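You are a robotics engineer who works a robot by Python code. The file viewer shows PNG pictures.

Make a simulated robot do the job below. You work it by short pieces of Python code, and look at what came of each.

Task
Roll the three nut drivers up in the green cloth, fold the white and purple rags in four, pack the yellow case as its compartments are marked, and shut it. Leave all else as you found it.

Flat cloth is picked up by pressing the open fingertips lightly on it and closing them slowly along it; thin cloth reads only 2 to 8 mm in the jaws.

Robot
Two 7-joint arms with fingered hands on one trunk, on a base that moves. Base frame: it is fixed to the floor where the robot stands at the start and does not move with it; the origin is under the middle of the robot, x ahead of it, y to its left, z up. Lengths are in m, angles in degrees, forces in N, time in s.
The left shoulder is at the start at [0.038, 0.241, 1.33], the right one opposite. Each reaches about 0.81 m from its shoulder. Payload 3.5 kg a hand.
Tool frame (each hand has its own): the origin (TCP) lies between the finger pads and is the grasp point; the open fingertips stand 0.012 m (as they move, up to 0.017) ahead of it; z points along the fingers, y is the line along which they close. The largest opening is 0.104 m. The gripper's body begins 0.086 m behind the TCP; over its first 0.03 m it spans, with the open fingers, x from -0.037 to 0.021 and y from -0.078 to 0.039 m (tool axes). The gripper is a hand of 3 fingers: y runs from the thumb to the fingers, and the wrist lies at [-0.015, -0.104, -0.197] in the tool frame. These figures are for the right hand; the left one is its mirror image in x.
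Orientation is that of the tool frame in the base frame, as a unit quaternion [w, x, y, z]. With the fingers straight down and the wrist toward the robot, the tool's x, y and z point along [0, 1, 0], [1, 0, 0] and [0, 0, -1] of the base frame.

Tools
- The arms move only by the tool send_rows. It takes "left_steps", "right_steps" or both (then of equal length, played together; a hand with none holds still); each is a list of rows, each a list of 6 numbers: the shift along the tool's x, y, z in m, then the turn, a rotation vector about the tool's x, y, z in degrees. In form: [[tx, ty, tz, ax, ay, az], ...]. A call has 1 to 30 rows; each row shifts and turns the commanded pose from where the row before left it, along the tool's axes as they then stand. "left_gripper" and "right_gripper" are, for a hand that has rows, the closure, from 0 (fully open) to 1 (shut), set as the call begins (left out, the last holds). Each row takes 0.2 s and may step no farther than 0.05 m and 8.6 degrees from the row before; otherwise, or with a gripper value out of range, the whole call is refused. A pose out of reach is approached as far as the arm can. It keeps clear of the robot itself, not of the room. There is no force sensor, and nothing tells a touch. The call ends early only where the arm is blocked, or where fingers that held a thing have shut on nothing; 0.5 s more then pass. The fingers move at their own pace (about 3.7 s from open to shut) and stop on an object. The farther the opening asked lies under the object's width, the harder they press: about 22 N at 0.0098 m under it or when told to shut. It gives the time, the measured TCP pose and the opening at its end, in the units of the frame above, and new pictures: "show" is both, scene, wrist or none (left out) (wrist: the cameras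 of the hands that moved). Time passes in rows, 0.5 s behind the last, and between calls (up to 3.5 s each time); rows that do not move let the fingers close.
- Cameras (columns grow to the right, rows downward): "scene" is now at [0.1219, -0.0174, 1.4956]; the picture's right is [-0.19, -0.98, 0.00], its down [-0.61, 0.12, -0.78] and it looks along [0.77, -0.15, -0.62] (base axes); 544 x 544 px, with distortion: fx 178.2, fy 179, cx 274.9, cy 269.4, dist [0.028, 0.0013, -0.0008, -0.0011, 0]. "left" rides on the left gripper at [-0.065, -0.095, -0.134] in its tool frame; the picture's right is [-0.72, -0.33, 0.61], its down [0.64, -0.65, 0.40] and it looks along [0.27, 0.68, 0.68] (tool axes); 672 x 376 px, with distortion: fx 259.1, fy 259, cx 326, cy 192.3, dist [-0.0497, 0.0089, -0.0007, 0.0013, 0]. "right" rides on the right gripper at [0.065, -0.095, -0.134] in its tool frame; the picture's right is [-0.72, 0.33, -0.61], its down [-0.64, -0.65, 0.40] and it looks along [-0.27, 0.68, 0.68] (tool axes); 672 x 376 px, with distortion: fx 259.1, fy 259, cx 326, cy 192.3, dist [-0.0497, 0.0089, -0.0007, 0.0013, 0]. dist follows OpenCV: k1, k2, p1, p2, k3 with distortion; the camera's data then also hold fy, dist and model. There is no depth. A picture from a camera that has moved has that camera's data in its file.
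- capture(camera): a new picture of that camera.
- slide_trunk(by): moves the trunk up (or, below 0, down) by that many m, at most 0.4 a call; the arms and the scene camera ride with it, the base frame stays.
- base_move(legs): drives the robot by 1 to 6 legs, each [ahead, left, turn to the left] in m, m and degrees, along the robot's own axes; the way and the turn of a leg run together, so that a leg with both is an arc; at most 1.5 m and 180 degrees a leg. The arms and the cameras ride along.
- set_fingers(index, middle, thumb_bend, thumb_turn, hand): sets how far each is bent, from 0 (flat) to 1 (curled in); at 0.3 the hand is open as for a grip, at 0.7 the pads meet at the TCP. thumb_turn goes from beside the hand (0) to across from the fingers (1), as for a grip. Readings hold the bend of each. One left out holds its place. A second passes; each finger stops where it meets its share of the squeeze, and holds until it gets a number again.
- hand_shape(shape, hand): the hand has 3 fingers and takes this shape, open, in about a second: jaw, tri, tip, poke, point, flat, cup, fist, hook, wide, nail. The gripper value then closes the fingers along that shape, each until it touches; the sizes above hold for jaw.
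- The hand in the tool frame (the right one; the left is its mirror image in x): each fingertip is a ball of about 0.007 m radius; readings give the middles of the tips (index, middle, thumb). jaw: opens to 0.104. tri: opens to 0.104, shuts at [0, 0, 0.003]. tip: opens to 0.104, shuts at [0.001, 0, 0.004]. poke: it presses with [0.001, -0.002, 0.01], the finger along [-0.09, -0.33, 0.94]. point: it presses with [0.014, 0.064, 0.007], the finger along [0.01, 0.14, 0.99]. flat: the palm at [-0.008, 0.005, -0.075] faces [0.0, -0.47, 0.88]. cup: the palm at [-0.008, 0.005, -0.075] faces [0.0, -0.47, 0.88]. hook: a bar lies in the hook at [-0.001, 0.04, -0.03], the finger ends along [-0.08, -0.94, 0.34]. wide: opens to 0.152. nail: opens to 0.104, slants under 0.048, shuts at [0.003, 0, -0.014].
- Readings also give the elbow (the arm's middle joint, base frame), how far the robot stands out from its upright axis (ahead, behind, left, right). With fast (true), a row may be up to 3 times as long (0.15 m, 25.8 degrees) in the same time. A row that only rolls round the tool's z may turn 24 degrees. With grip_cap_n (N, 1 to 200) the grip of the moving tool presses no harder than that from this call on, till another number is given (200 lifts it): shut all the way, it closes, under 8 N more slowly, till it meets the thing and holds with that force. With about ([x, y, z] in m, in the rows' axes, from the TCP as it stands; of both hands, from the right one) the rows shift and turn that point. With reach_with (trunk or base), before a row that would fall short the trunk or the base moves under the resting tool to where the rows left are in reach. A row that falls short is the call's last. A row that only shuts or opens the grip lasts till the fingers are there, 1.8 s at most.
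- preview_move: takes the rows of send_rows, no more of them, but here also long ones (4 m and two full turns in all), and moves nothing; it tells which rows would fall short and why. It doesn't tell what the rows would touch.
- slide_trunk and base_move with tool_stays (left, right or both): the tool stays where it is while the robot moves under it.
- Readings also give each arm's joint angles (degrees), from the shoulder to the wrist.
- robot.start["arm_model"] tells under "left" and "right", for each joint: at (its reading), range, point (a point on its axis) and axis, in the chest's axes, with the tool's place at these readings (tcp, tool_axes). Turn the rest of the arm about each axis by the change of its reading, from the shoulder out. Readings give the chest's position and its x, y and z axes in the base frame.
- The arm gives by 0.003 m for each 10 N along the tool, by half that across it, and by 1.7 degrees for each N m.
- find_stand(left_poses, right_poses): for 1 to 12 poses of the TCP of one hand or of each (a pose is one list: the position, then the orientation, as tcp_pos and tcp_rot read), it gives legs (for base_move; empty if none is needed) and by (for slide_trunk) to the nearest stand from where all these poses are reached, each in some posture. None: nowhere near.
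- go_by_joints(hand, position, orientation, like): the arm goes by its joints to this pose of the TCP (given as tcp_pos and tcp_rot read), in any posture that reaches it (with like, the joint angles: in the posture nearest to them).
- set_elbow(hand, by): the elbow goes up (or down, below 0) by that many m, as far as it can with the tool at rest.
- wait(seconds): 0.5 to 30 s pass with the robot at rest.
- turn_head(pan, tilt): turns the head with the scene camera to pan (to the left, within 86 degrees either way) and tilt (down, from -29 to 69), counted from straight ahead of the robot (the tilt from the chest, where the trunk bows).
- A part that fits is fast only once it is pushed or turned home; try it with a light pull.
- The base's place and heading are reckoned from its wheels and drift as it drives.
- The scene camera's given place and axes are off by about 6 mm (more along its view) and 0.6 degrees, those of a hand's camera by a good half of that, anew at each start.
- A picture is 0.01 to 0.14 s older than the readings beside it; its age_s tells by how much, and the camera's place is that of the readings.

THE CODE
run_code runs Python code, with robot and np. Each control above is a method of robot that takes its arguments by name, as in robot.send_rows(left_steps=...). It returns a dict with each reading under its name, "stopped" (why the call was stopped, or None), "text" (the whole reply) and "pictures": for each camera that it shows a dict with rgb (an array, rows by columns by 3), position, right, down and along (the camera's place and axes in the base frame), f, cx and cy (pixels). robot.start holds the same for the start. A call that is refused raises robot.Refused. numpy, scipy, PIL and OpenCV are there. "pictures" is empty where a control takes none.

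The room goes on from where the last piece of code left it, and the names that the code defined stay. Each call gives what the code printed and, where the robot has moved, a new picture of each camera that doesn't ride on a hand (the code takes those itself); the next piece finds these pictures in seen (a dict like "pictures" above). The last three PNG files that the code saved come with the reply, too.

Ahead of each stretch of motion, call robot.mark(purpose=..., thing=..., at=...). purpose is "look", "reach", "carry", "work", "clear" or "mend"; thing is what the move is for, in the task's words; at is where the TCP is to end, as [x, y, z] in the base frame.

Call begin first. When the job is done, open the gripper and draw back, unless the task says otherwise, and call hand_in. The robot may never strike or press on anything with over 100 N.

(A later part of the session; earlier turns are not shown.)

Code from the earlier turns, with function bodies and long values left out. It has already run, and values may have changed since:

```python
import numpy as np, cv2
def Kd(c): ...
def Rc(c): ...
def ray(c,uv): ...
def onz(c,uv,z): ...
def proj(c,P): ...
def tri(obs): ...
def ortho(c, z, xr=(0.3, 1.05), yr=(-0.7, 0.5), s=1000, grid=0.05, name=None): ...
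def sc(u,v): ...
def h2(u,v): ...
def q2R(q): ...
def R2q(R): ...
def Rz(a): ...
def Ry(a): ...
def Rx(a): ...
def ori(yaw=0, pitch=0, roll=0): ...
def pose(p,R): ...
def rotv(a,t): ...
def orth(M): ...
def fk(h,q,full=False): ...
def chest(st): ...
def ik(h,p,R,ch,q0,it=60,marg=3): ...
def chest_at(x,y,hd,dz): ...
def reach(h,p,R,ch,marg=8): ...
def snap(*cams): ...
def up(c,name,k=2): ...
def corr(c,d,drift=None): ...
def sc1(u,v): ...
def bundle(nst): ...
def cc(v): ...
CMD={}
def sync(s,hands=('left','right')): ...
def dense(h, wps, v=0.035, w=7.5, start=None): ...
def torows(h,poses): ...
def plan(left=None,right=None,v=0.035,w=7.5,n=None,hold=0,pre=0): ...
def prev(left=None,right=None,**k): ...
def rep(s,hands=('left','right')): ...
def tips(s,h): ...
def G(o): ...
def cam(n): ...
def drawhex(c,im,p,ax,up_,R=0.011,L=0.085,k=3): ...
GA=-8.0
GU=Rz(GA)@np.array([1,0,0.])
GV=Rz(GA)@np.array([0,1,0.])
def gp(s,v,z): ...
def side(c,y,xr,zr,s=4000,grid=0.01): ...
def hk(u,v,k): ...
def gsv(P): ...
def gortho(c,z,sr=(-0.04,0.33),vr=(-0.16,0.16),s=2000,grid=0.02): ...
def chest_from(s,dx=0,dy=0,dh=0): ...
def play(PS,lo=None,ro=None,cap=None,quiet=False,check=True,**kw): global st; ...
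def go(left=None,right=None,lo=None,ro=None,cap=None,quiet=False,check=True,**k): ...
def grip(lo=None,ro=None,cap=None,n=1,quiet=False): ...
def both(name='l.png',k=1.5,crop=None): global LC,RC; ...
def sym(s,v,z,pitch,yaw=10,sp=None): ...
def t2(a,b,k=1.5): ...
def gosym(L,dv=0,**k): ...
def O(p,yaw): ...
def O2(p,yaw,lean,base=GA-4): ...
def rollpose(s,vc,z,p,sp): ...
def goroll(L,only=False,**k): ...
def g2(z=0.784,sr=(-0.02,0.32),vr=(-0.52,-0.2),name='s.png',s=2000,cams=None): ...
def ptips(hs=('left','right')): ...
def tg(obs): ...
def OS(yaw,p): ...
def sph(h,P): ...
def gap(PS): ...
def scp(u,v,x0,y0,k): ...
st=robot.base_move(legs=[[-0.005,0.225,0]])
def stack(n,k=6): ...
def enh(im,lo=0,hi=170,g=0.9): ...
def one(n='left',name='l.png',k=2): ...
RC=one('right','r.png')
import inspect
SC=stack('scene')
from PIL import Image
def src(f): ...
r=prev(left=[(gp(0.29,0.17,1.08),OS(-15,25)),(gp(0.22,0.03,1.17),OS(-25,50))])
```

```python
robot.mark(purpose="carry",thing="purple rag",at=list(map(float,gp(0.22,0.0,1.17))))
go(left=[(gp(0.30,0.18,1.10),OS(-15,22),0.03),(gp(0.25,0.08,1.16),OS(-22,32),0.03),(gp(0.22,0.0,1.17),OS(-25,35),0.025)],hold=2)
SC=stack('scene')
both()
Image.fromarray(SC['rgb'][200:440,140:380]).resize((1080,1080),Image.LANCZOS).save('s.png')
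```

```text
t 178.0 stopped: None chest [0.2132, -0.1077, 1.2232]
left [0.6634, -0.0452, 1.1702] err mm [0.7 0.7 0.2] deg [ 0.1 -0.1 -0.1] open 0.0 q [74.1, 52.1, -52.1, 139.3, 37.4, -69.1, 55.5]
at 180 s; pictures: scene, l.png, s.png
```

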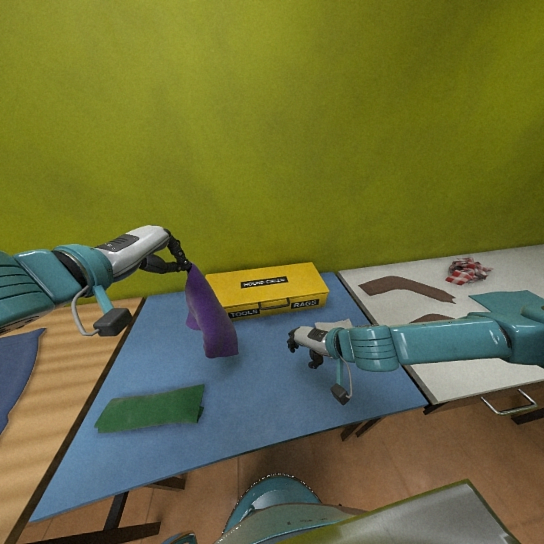

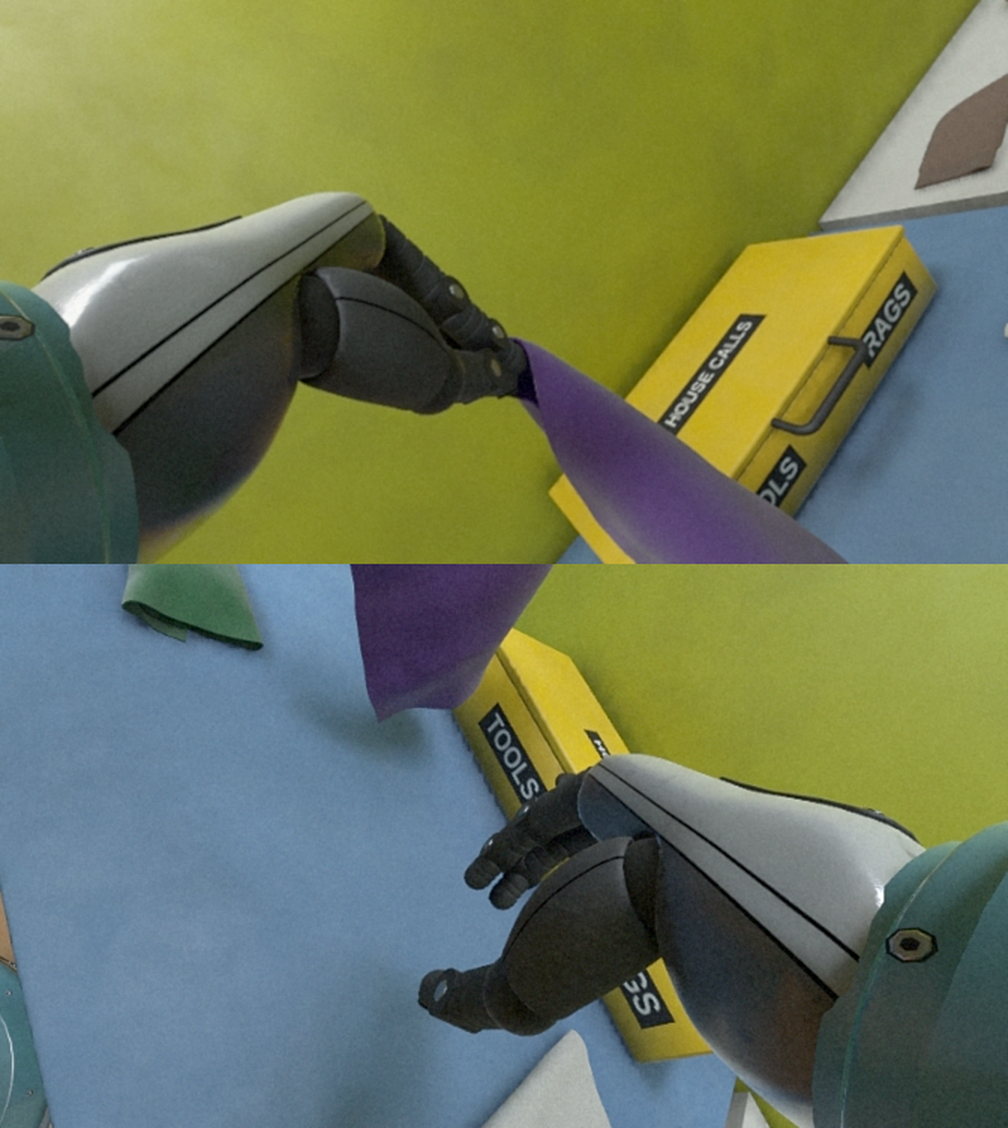

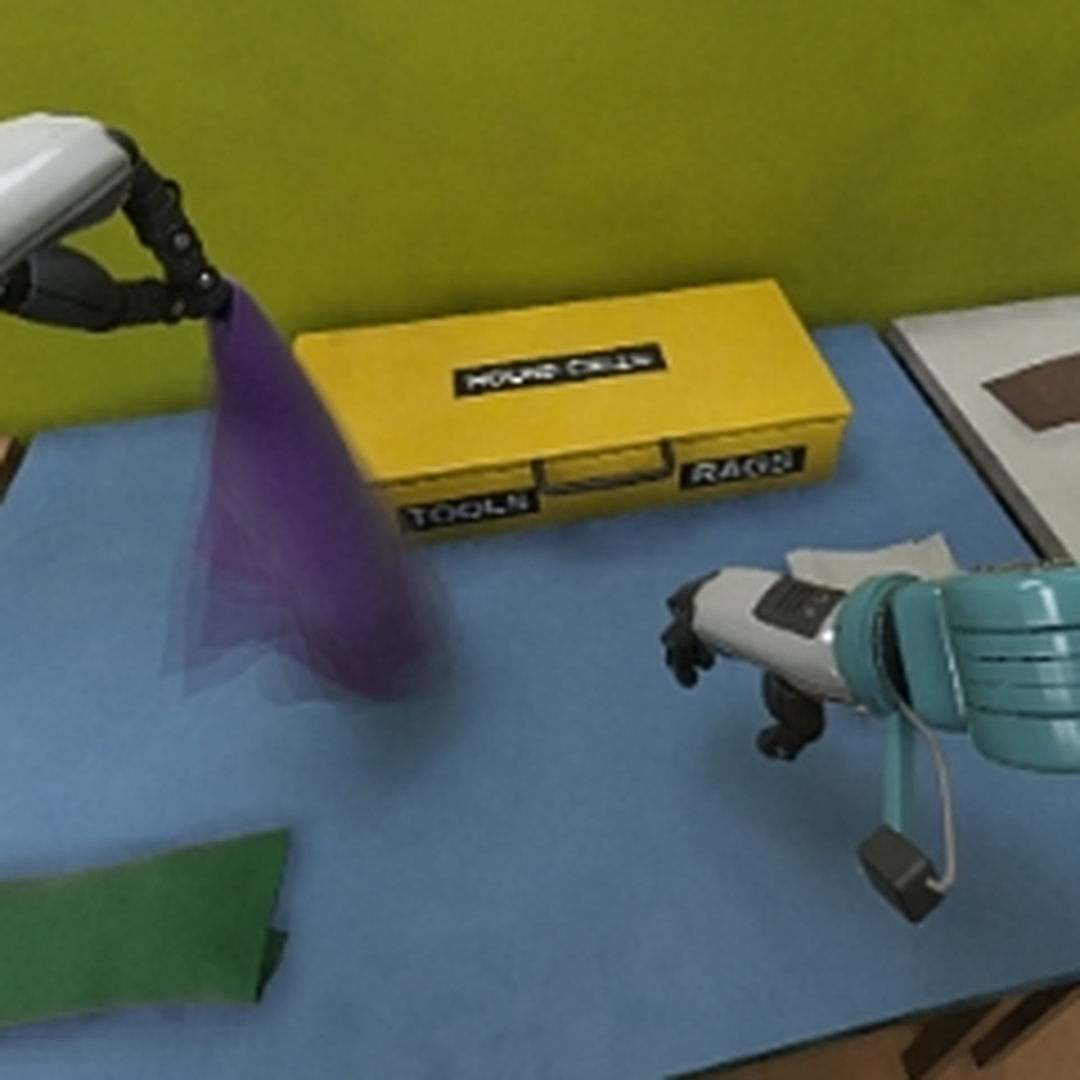

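```python
ims=[]
for i in range(3):
    c=cam('scene'); ims.append(c['rgb'][240:380,160:280])
Image.fromarray(np.hstack(ims)).resize((360*4,140*4),Image.LANCZOS).save('s.png')
both()
print(st['time'] if 'time' in st else st.keys())
```

```text
dict_keys(['stopped', 'text', 't', 'left_tcp_pos', 'left_tcp_rot', 'left_opening', 'left_shape', 'left_bend', 'left_fingertips', 'left_joint angles', 'left_elbow', 'right_tcp_pos', 'right_tcp_rot', 'right_opening', 'right_shape', 'right_bend', 'right_fingertips', 'right_joint angles', 'right_elbow', "left joints allow a turn about the tool's z of", 'trunk travel left (down, up)', 'robot x, y, heading', 'stands out', 'chest position', 'chest axes', 'head pan, tilt', 'pictures'])
at 184 s; pictures: s.png, l.png
```

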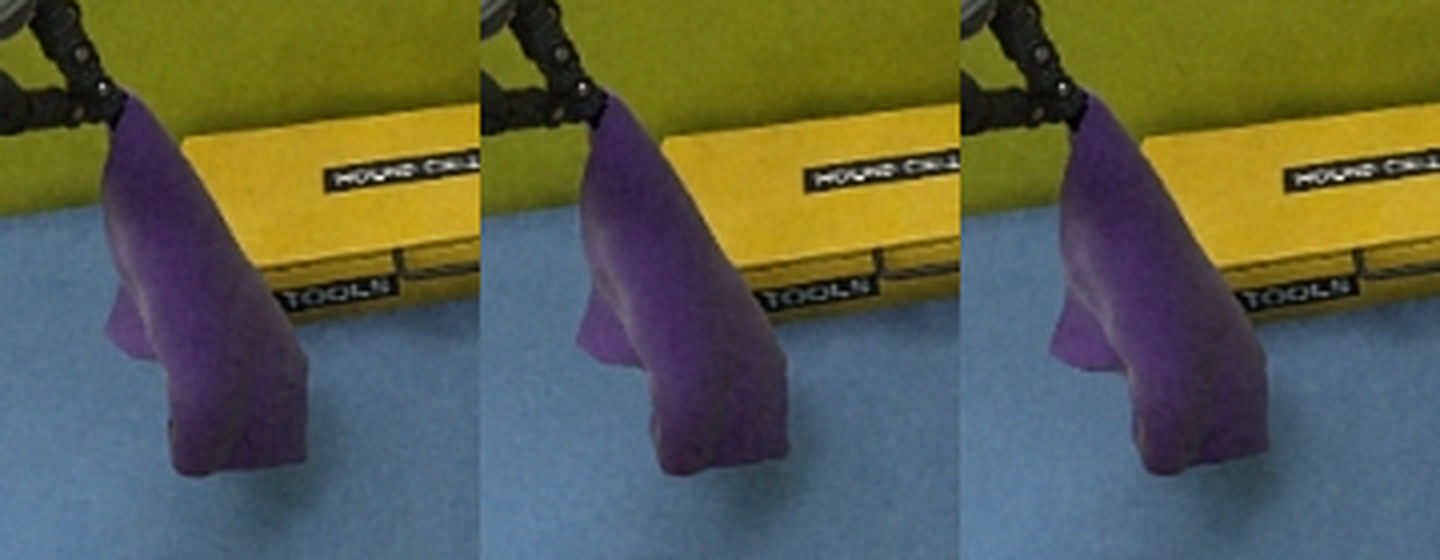

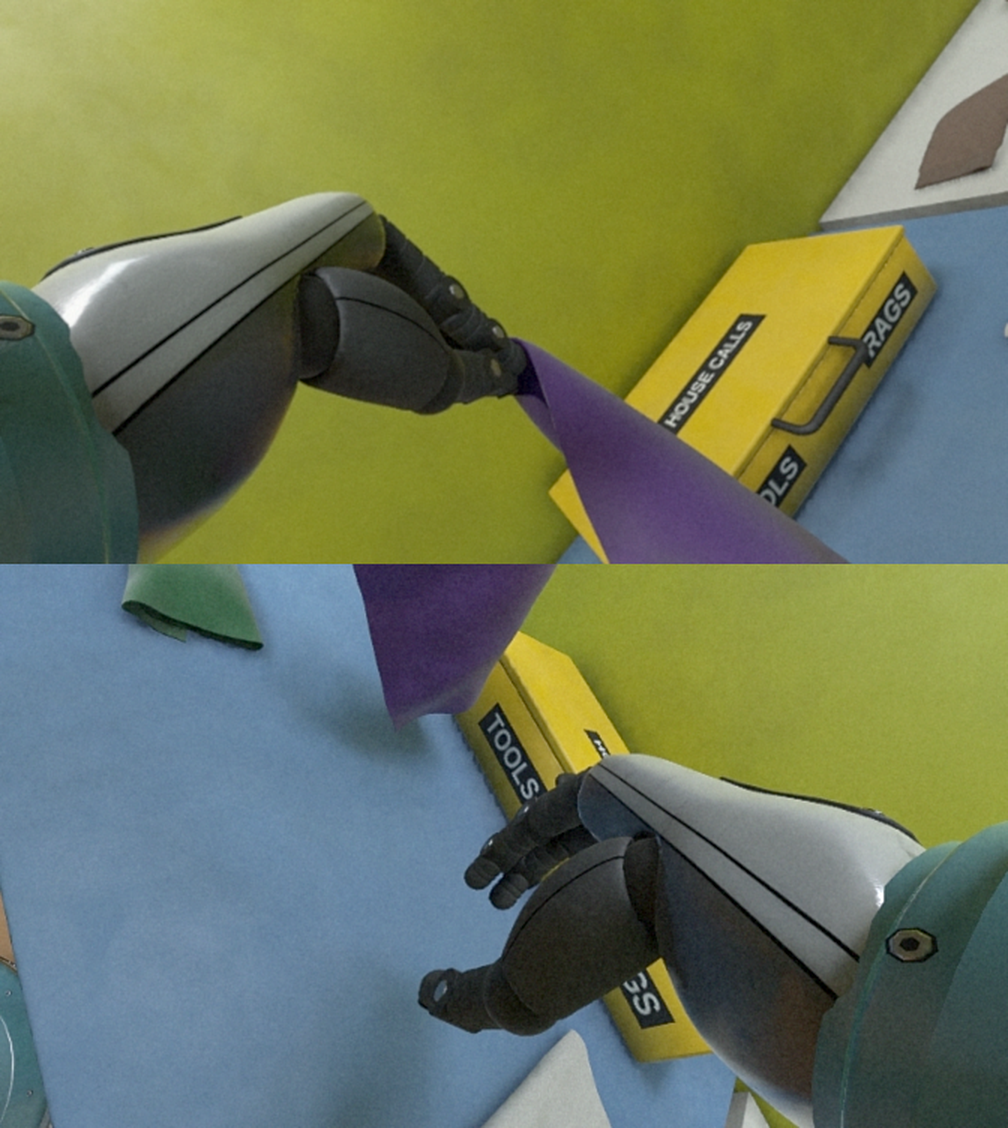

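```python
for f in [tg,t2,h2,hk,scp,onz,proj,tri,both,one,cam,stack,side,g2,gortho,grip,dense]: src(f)
SC=stack('scene',8); both()
Image.fromarray(enh(SC['rgb'][250:370,170:250])).resize((720,1080),Image.BICUBIC).save('s.png')
print(SC['position'],gsv(SC['position']))
```

```text
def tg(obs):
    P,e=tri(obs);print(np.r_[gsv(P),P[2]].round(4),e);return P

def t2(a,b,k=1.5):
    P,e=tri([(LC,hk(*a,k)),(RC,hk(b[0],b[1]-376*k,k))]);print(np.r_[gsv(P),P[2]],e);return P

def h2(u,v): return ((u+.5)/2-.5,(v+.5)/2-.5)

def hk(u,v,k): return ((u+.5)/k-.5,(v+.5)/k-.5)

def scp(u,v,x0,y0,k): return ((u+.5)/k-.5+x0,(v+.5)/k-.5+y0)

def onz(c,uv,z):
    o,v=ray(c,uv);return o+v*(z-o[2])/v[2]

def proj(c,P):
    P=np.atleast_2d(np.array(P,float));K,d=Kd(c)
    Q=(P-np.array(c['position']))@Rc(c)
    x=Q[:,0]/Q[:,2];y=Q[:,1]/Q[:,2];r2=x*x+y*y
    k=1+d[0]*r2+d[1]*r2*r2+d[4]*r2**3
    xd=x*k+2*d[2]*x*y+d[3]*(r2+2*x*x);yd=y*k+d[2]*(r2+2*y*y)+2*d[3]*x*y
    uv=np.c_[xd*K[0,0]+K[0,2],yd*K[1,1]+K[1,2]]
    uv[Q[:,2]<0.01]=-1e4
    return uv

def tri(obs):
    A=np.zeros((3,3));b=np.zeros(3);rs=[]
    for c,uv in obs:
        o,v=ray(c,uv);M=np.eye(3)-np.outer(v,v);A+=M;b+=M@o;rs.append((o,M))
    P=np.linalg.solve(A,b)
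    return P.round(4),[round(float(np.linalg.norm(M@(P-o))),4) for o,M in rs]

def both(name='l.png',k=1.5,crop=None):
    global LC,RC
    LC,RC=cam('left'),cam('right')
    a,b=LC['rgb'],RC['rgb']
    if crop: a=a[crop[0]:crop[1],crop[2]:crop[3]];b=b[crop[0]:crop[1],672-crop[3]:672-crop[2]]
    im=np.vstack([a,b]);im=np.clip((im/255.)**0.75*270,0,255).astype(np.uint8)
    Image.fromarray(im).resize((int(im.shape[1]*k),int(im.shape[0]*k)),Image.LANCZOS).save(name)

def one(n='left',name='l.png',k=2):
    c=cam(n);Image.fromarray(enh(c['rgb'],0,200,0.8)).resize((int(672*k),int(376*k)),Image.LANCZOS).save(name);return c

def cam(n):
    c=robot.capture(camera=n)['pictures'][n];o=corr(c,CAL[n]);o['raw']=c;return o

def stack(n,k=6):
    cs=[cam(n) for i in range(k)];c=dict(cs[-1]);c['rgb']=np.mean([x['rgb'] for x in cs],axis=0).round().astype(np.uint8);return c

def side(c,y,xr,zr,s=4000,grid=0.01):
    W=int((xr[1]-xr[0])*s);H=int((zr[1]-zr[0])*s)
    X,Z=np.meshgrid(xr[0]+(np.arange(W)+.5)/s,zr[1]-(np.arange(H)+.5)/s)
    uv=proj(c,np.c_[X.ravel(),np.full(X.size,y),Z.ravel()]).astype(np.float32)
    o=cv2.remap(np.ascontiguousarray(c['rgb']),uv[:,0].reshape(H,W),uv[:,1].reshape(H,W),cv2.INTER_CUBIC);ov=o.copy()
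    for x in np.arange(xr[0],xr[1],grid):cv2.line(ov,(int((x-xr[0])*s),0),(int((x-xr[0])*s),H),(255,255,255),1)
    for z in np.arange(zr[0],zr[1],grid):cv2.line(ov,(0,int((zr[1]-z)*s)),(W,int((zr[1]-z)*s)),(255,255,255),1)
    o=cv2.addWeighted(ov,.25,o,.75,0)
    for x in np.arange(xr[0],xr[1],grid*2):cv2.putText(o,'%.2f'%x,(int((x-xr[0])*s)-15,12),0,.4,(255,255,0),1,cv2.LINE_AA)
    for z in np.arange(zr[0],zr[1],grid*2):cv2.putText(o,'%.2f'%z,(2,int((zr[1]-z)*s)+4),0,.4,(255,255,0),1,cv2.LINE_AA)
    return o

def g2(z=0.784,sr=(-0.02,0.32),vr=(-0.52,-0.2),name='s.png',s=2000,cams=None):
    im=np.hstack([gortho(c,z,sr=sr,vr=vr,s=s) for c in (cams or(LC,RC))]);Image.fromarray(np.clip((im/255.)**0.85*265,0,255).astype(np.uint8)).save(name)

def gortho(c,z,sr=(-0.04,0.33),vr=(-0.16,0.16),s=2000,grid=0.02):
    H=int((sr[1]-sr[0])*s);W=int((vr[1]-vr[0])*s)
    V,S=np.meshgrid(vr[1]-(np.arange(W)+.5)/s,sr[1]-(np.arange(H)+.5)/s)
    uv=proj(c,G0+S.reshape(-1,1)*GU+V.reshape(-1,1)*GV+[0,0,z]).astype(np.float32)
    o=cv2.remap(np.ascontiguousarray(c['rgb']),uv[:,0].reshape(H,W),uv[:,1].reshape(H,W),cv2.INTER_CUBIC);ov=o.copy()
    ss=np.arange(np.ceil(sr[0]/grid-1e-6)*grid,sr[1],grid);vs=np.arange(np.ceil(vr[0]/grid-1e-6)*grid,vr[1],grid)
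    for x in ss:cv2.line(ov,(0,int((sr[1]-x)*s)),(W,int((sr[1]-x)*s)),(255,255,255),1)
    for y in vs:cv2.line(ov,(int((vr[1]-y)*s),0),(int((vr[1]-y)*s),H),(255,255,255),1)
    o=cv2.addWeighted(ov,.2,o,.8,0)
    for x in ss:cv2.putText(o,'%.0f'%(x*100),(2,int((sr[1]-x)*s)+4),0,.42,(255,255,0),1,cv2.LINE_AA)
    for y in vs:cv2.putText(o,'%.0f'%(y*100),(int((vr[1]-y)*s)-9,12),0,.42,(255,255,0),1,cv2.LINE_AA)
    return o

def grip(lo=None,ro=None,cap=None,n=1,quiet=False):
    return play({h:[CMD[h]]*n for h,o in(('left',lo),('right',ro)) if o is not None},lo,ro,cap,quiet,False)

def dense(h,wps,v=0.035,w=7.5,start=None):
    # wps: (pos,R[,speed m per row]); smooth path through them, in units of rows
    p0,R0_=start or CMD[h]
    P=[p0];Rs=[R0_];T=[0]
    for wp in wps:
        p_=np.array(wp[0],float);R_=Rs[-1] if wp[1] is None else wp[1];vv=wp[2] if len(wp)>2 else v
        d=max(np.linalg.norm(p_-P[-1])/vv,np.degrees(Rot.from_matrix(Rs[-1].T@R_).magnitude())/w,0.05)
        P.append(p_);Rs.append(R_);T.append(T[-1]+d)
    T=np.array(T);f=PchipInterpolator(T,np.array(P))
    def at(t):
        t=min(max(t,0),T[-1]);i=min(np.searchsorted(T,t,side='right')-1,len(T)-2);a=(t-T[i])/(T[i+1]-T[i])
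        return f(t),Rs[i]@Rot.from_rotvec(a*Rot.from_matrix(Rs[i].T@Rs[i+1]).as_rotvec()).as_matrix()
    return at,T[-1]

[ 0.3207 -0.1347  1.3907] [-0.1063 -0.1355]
at 184 s; pictures: l.png, s.png
```

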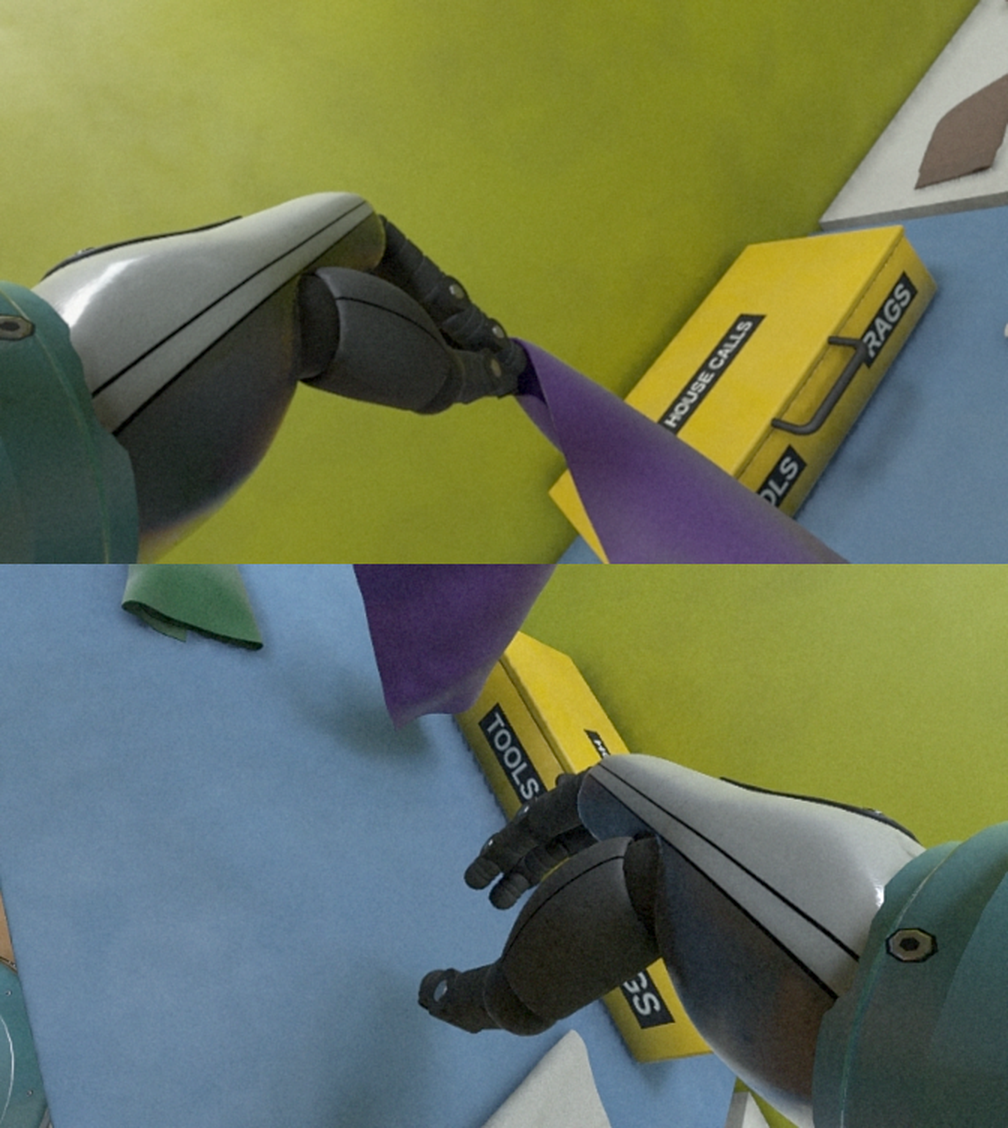

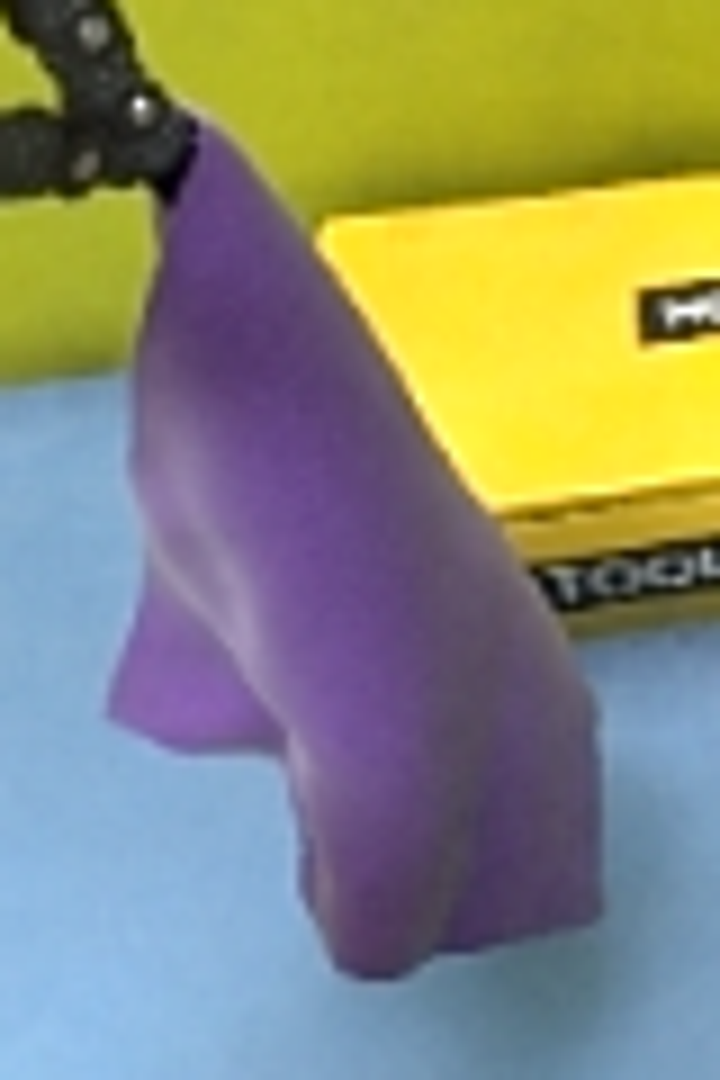

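```python
P0=np.array(st['left_tcp_pos'])
Pb=tg([(SC,scp(600,915,170,250,9)),(RC,hk(395,729-564,1.5))]);print(np.linalg.norm(Pb-P0))
Pc=tg([(SC,scp(598,705,170,250,9)),(RC,hk(470,712-564,1.5))]);print(np.linalg.norm(Pc-P0))
def rs(c,uv,P0,d):
    o,v=ray(c,uv);v=v/np.linalg.norm(v);b=v@(o-P0);cc=(o-P0)@(o-P0)-d*d;D=b*b-cc
    return [np.r_[gsv(o+v*t),(o+v*t)[2]].round(3) for t in(-b-np.sqrt(D),-b+np.sqrt(D))] if D>0 else None
for nm,uv in(('farleft',(107,715)),('nearbot',(370,980)),('nearleft',(305,890))):
    for d in(0.22,0.25,0.28):print(nm,d,rs(SC,scp(*uv,170,250,9),P0,d))
```

```text
[ 0.2115 -0.0606  0.8178] [0.0027, 0.0027]
0.35782086300270416
[ 0.2714 -0.0646  0.8561] [0.0016, 0.0016]
0.3248253222887649
farleft 0.22 [array([ 0.017, -0.059,  1.228]), array([0.22 , 0.068, 0.961])]
farleft 0.25 [array([-0.003, -0.071,  1.255]), array([0.24 , 0.081, 0.934])]
farleft 0.28 [array([-0.023, -0.083,  1.28 ]), array([0.259, 0.093, 0.909])]
nearbot 0.22 [array([ 0.014, -0.074,  1.166]), array([ 0.113, -0.024,  0.98 ])]
nearbot 0.25 [array([-0.01 , -0.087,  1.211]), array([ 0.137, -0.012,  0.935])]
nearbot 0.28 [array([-0.03 , -0.097,  1.248]), array([ 0.157, -0.002,  0.897])]
nearleft 0.22 [array([ 0.014, -0.072,  1.191]), array([0.152, 0.001, 0.961])]
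nearleft 0.25 [array([-0.008, -0.083,  1.227]), array([0.174, 0.013, 0.925])]
nearleft 0.28 [array([-0.027, -0.094,  1.259]), array([0.193, 0.023, 0.892])]
at 184 s; pictures: none, as the robot has not moved
```

```python
RL=O2(5,0,-40,base=GA+20);RR=O2(10,0,50,base=GA+15)
PS,RW=plan(left=[(gp(0.22,0.03,1.17),RL,0.02)],right=[(gp(0.17,-0.21,0.94),RR,0.02)],w=6,hold=2)
print(len(RW['left']),gap(PS))
print(robot.preview_move(left_steps=RW['left'],right_steps=RW['right'])['text'])
```

```text
12 [0.275 0.277 0.28  0.283 0.282 0.282 0.282 0.282 0.283 0.283 0.283 0.283]
every row is in reach
left fingertips at the last pose, as now bent (base frame): [[0.667, -0.023, 1.171], [0.668, -0.01, 1.16], [0.663, -0.018, 1.166]]
right fingertips at the last pose, as now bent (base frame): [[0.611, -0.237, 0.947], [0.616, -0.247, 0.934], [0.555, -0.249, 0.933]]
at 184 s; pictures: scene
```

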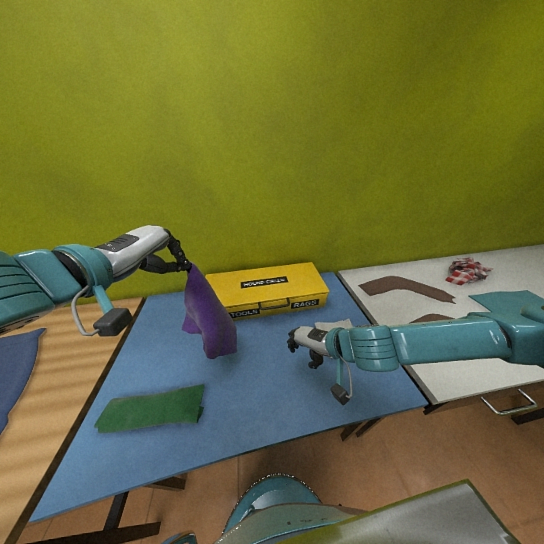

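```python
robot.mark(purpose="reach",thing="purple rag",at=list(map(float,gp(0.17,-0.21,0.94))))
play(PS,ro=0.05)
def look3():
    global SC
    both(); SC=stack('scene',4)
    uv=proj(SC,np.array(st['left_tcp_pos'])-[0,0,0.16])[0].astype(int)
    x0,y0=uv[0]-55,uv[1]-60
    Image.fromarray(enh(SC['rgb'][y0:y0+130,x0:x0+130])).resize((1040,1040),Image.BICUBIC).save('s.png');print('crop',x0,y0,8)
```

```text
t 186.7 stopped: None chest [0.2133, -0.1076, 1.2231]
left [0.6682, -0.0159, 1.1693] err mm [ 1.4  0.3 -0.7] deg [-0.1 -0.1 -0.1] open 0.0 q [70.6, 50.3, -40.5, 134.0, 52.9, -85.8, 97.2]
right [0.5842, -0.2466, 0.9403] err mm [0.3 0.3 0.3] deg [-0.1  0.   0.1] open 0.0491 q [55.5, 63.5, -80.8, 120.2, 39.1, -9.9, 77.6]
at 187 s; pictures: scene
```

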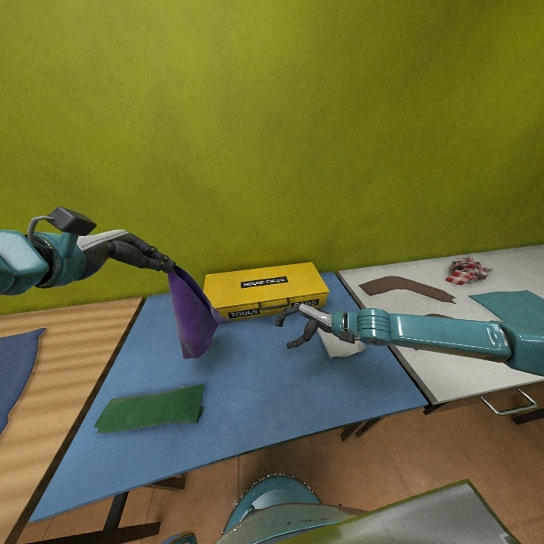

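```python
look3()
```

```text
crop 136 255 8
at 190 s; pictures: l.png, s.png
```

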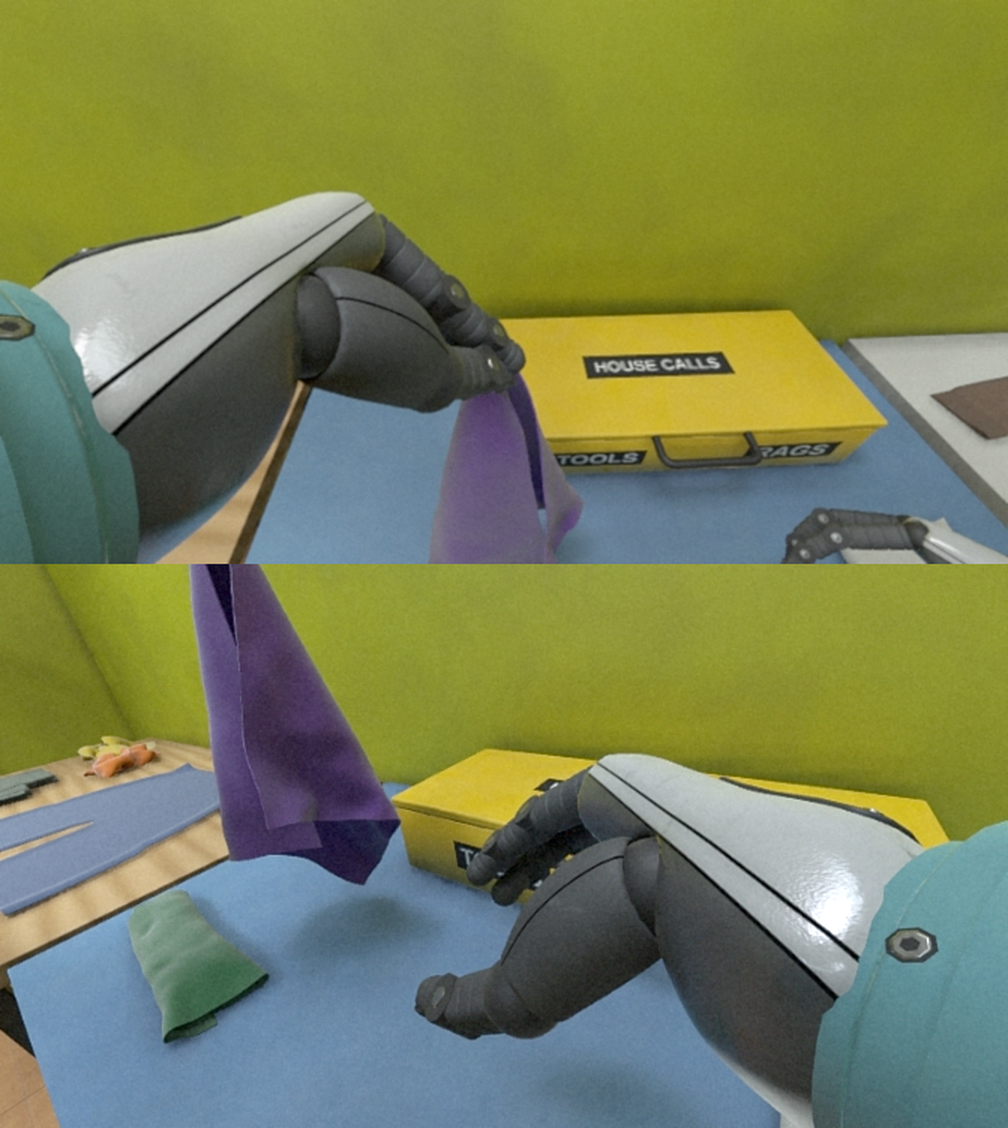

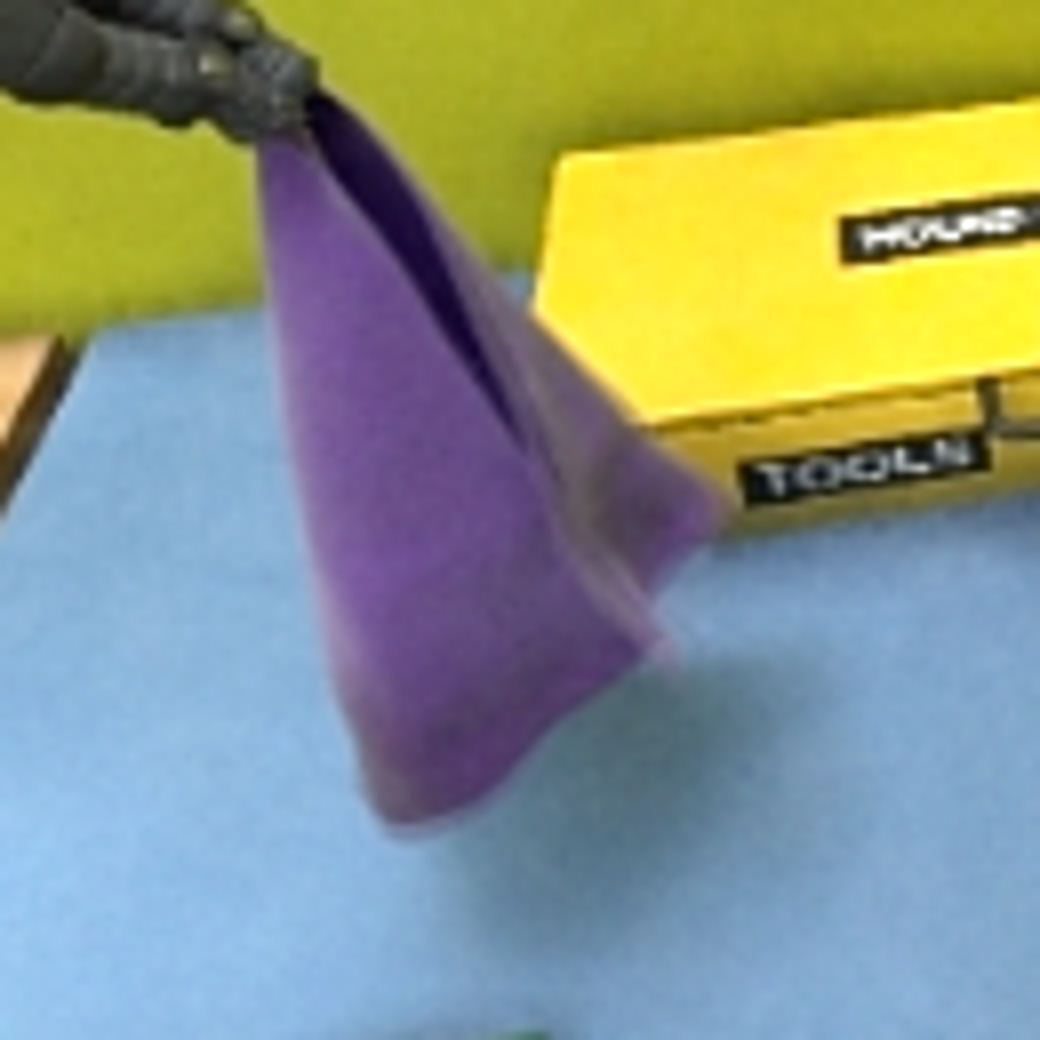

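```python
look3()
Image.fromarray(enh(RC['rgb'][0:240,90:330],0,140,0.8)).resize((1080,1080),Image.BICUBIC).save('r.png')
```

```text
crop 136 255 8
at 193 s; pictures: l.png, s.png, r.png
```

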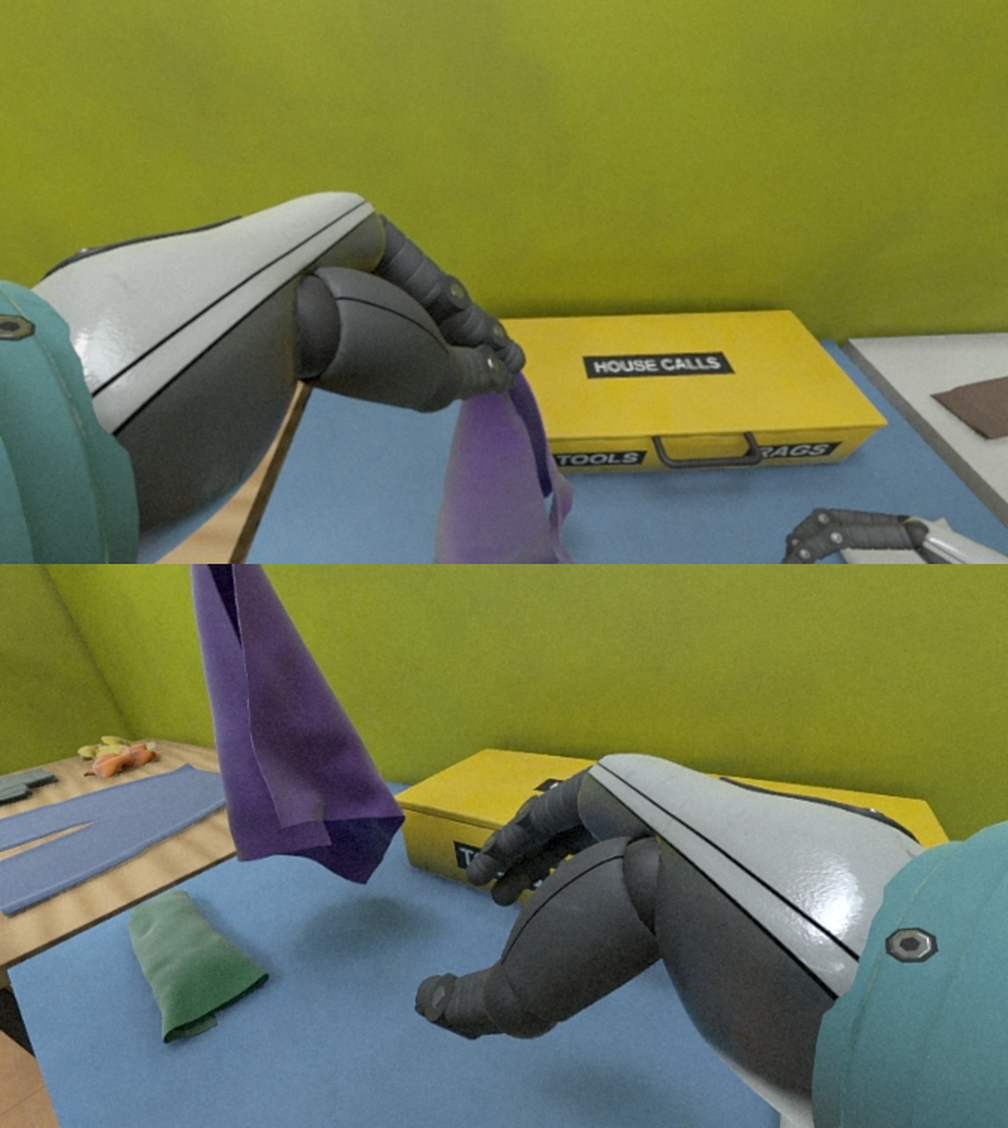

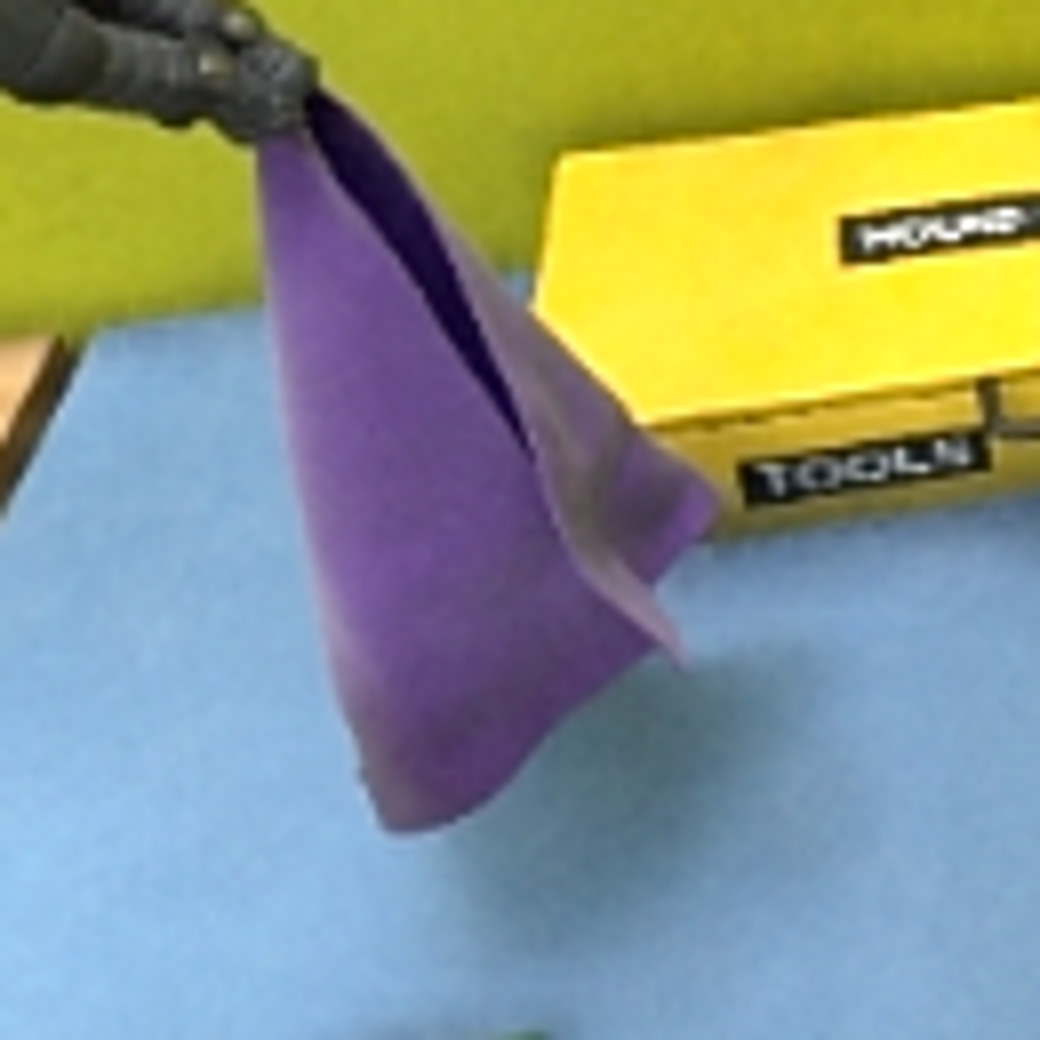

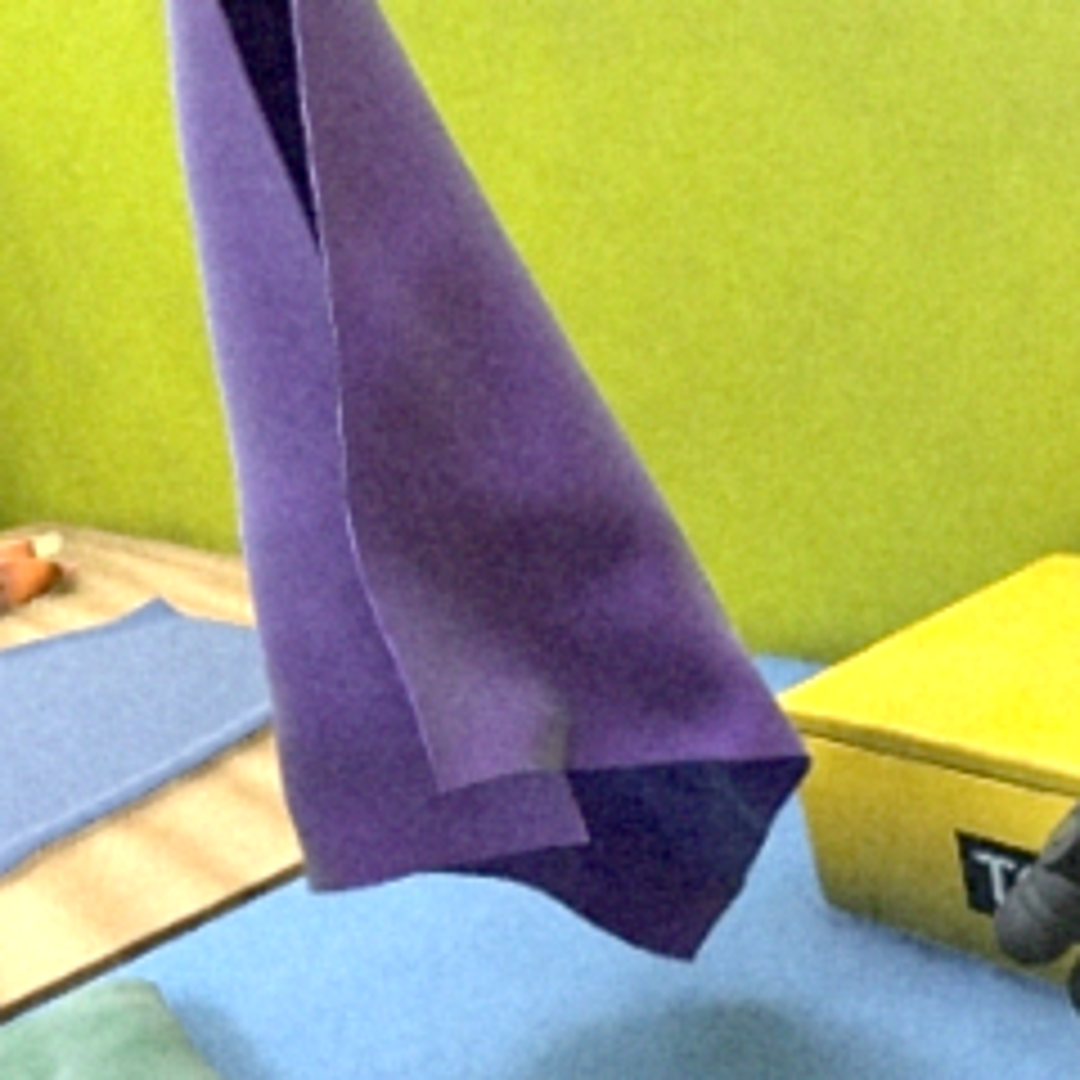

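```python
P0=np.array(st['left_tcp_pos'])
r_=lambda u,v:scp(u,v,90,0,4.5); s_=lambda u,v:scp(u,v,136,255,8)
for nm,a,b in(('corner',(688,668),(440,793)),('farfold',(722,505),(808,757)),('nearfold',(400,832),(312,890)),('hemcross',(530,455),(320,250)),('hem2',(580,570),(365,580)),('lowhem',(650,590),(560,770)),('inner',(660,645),(589,843))):
    print(nm,end=' ');P=tg([(SC,s_(*a)),(RC,r_(*b))]);print('   d',np.linalg.norm(P-P0).round(3))
print(np.r_[gsv(RC['position']),RC['position'][2]])
```

```text
corner [ 0.178  -0.0385  0.9505] [0.0009, 0.0009]
   d 0.233
farfold [ 0.2798 -0.0391  0.9103] [0.0032, 0.0032]
   d 0.274
nearfold [0.1714 0.0661 0.8953] [0.0005, 0.0005]
   d 0.281
hemcross [ 0.1977 -0.0135  1.0559] [0.008, 0.008]
   d 0.124
hem2 [ 0.1906 -0.0119  0.9939] [0.001, 0.001]
   d 0.183
lowhem [ 0.219  -0.0195  0.9352] [0.0031, 0.0031]
   d 0.239
inner [ 0.2172 -0.0188  0.91  ] [0.0005, 0.0005]
   d 0.264
[ 0.0757 -0.2977  1.059 ]
at 193 s; pictures: none, as the robot has not moved
```

```python
RR=O2(12,0,66,base=GA-24)
print(np.round(np.c_[GU,GV,[0,0,1]].T@RR,2))
PT=gp(0.193,-0.026,0.957)
ax=np.array([0.55,0.80,-0.1]);ax=ax[0]*GU+ax[1]*GV+[0,0,ax[2]];ax/=np.linalg.norm(ax)
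PS,RW=plan(right=[(PT-ax*0.055,RR,0.025)],w=6)
print(len(RW['right']),gap(PS))
print(robot.preview_move(right_steps=plan(right=[(PT-ax*0.055,RR,0.025),(PT,RR,0.02)],w=6)[1]['right'])['text'])
robot.mark(purpose="reach",thing="purple rag",at=list(map(float,PT)))
play(PS,ro=0.04)
look3()
```

```text
[[-0.01  0.89  0.45]
 [ 0.45 -0.4   0.8 ]
 [ 0.89  0.21 -0.4 ]]
7 [0.27  0.256 0.243 0.23  0.217 0.205 0.194]
every row is in reach
right fingertips at the last pose, as now bent (base frame): [[0.661, -0.079, 0.967], [0.66, -0.087, 0.952], [0.606, -0.049, 0.949]]
t 195.2 stopped: None chest [0.2134, -0.1079, 1.2229]
right [0.5952, -0.1082, 0.9621] err mm [-0.1  0.  -0.5] deg [-0.2  0.2  0.1] open 0.0412 q [5.0, 12.9, -48.9, 124.6, -35.9, -45.9, 105.8]
crop 136 255 8
at 196 s; pictures: scene, l.png, s.png
```

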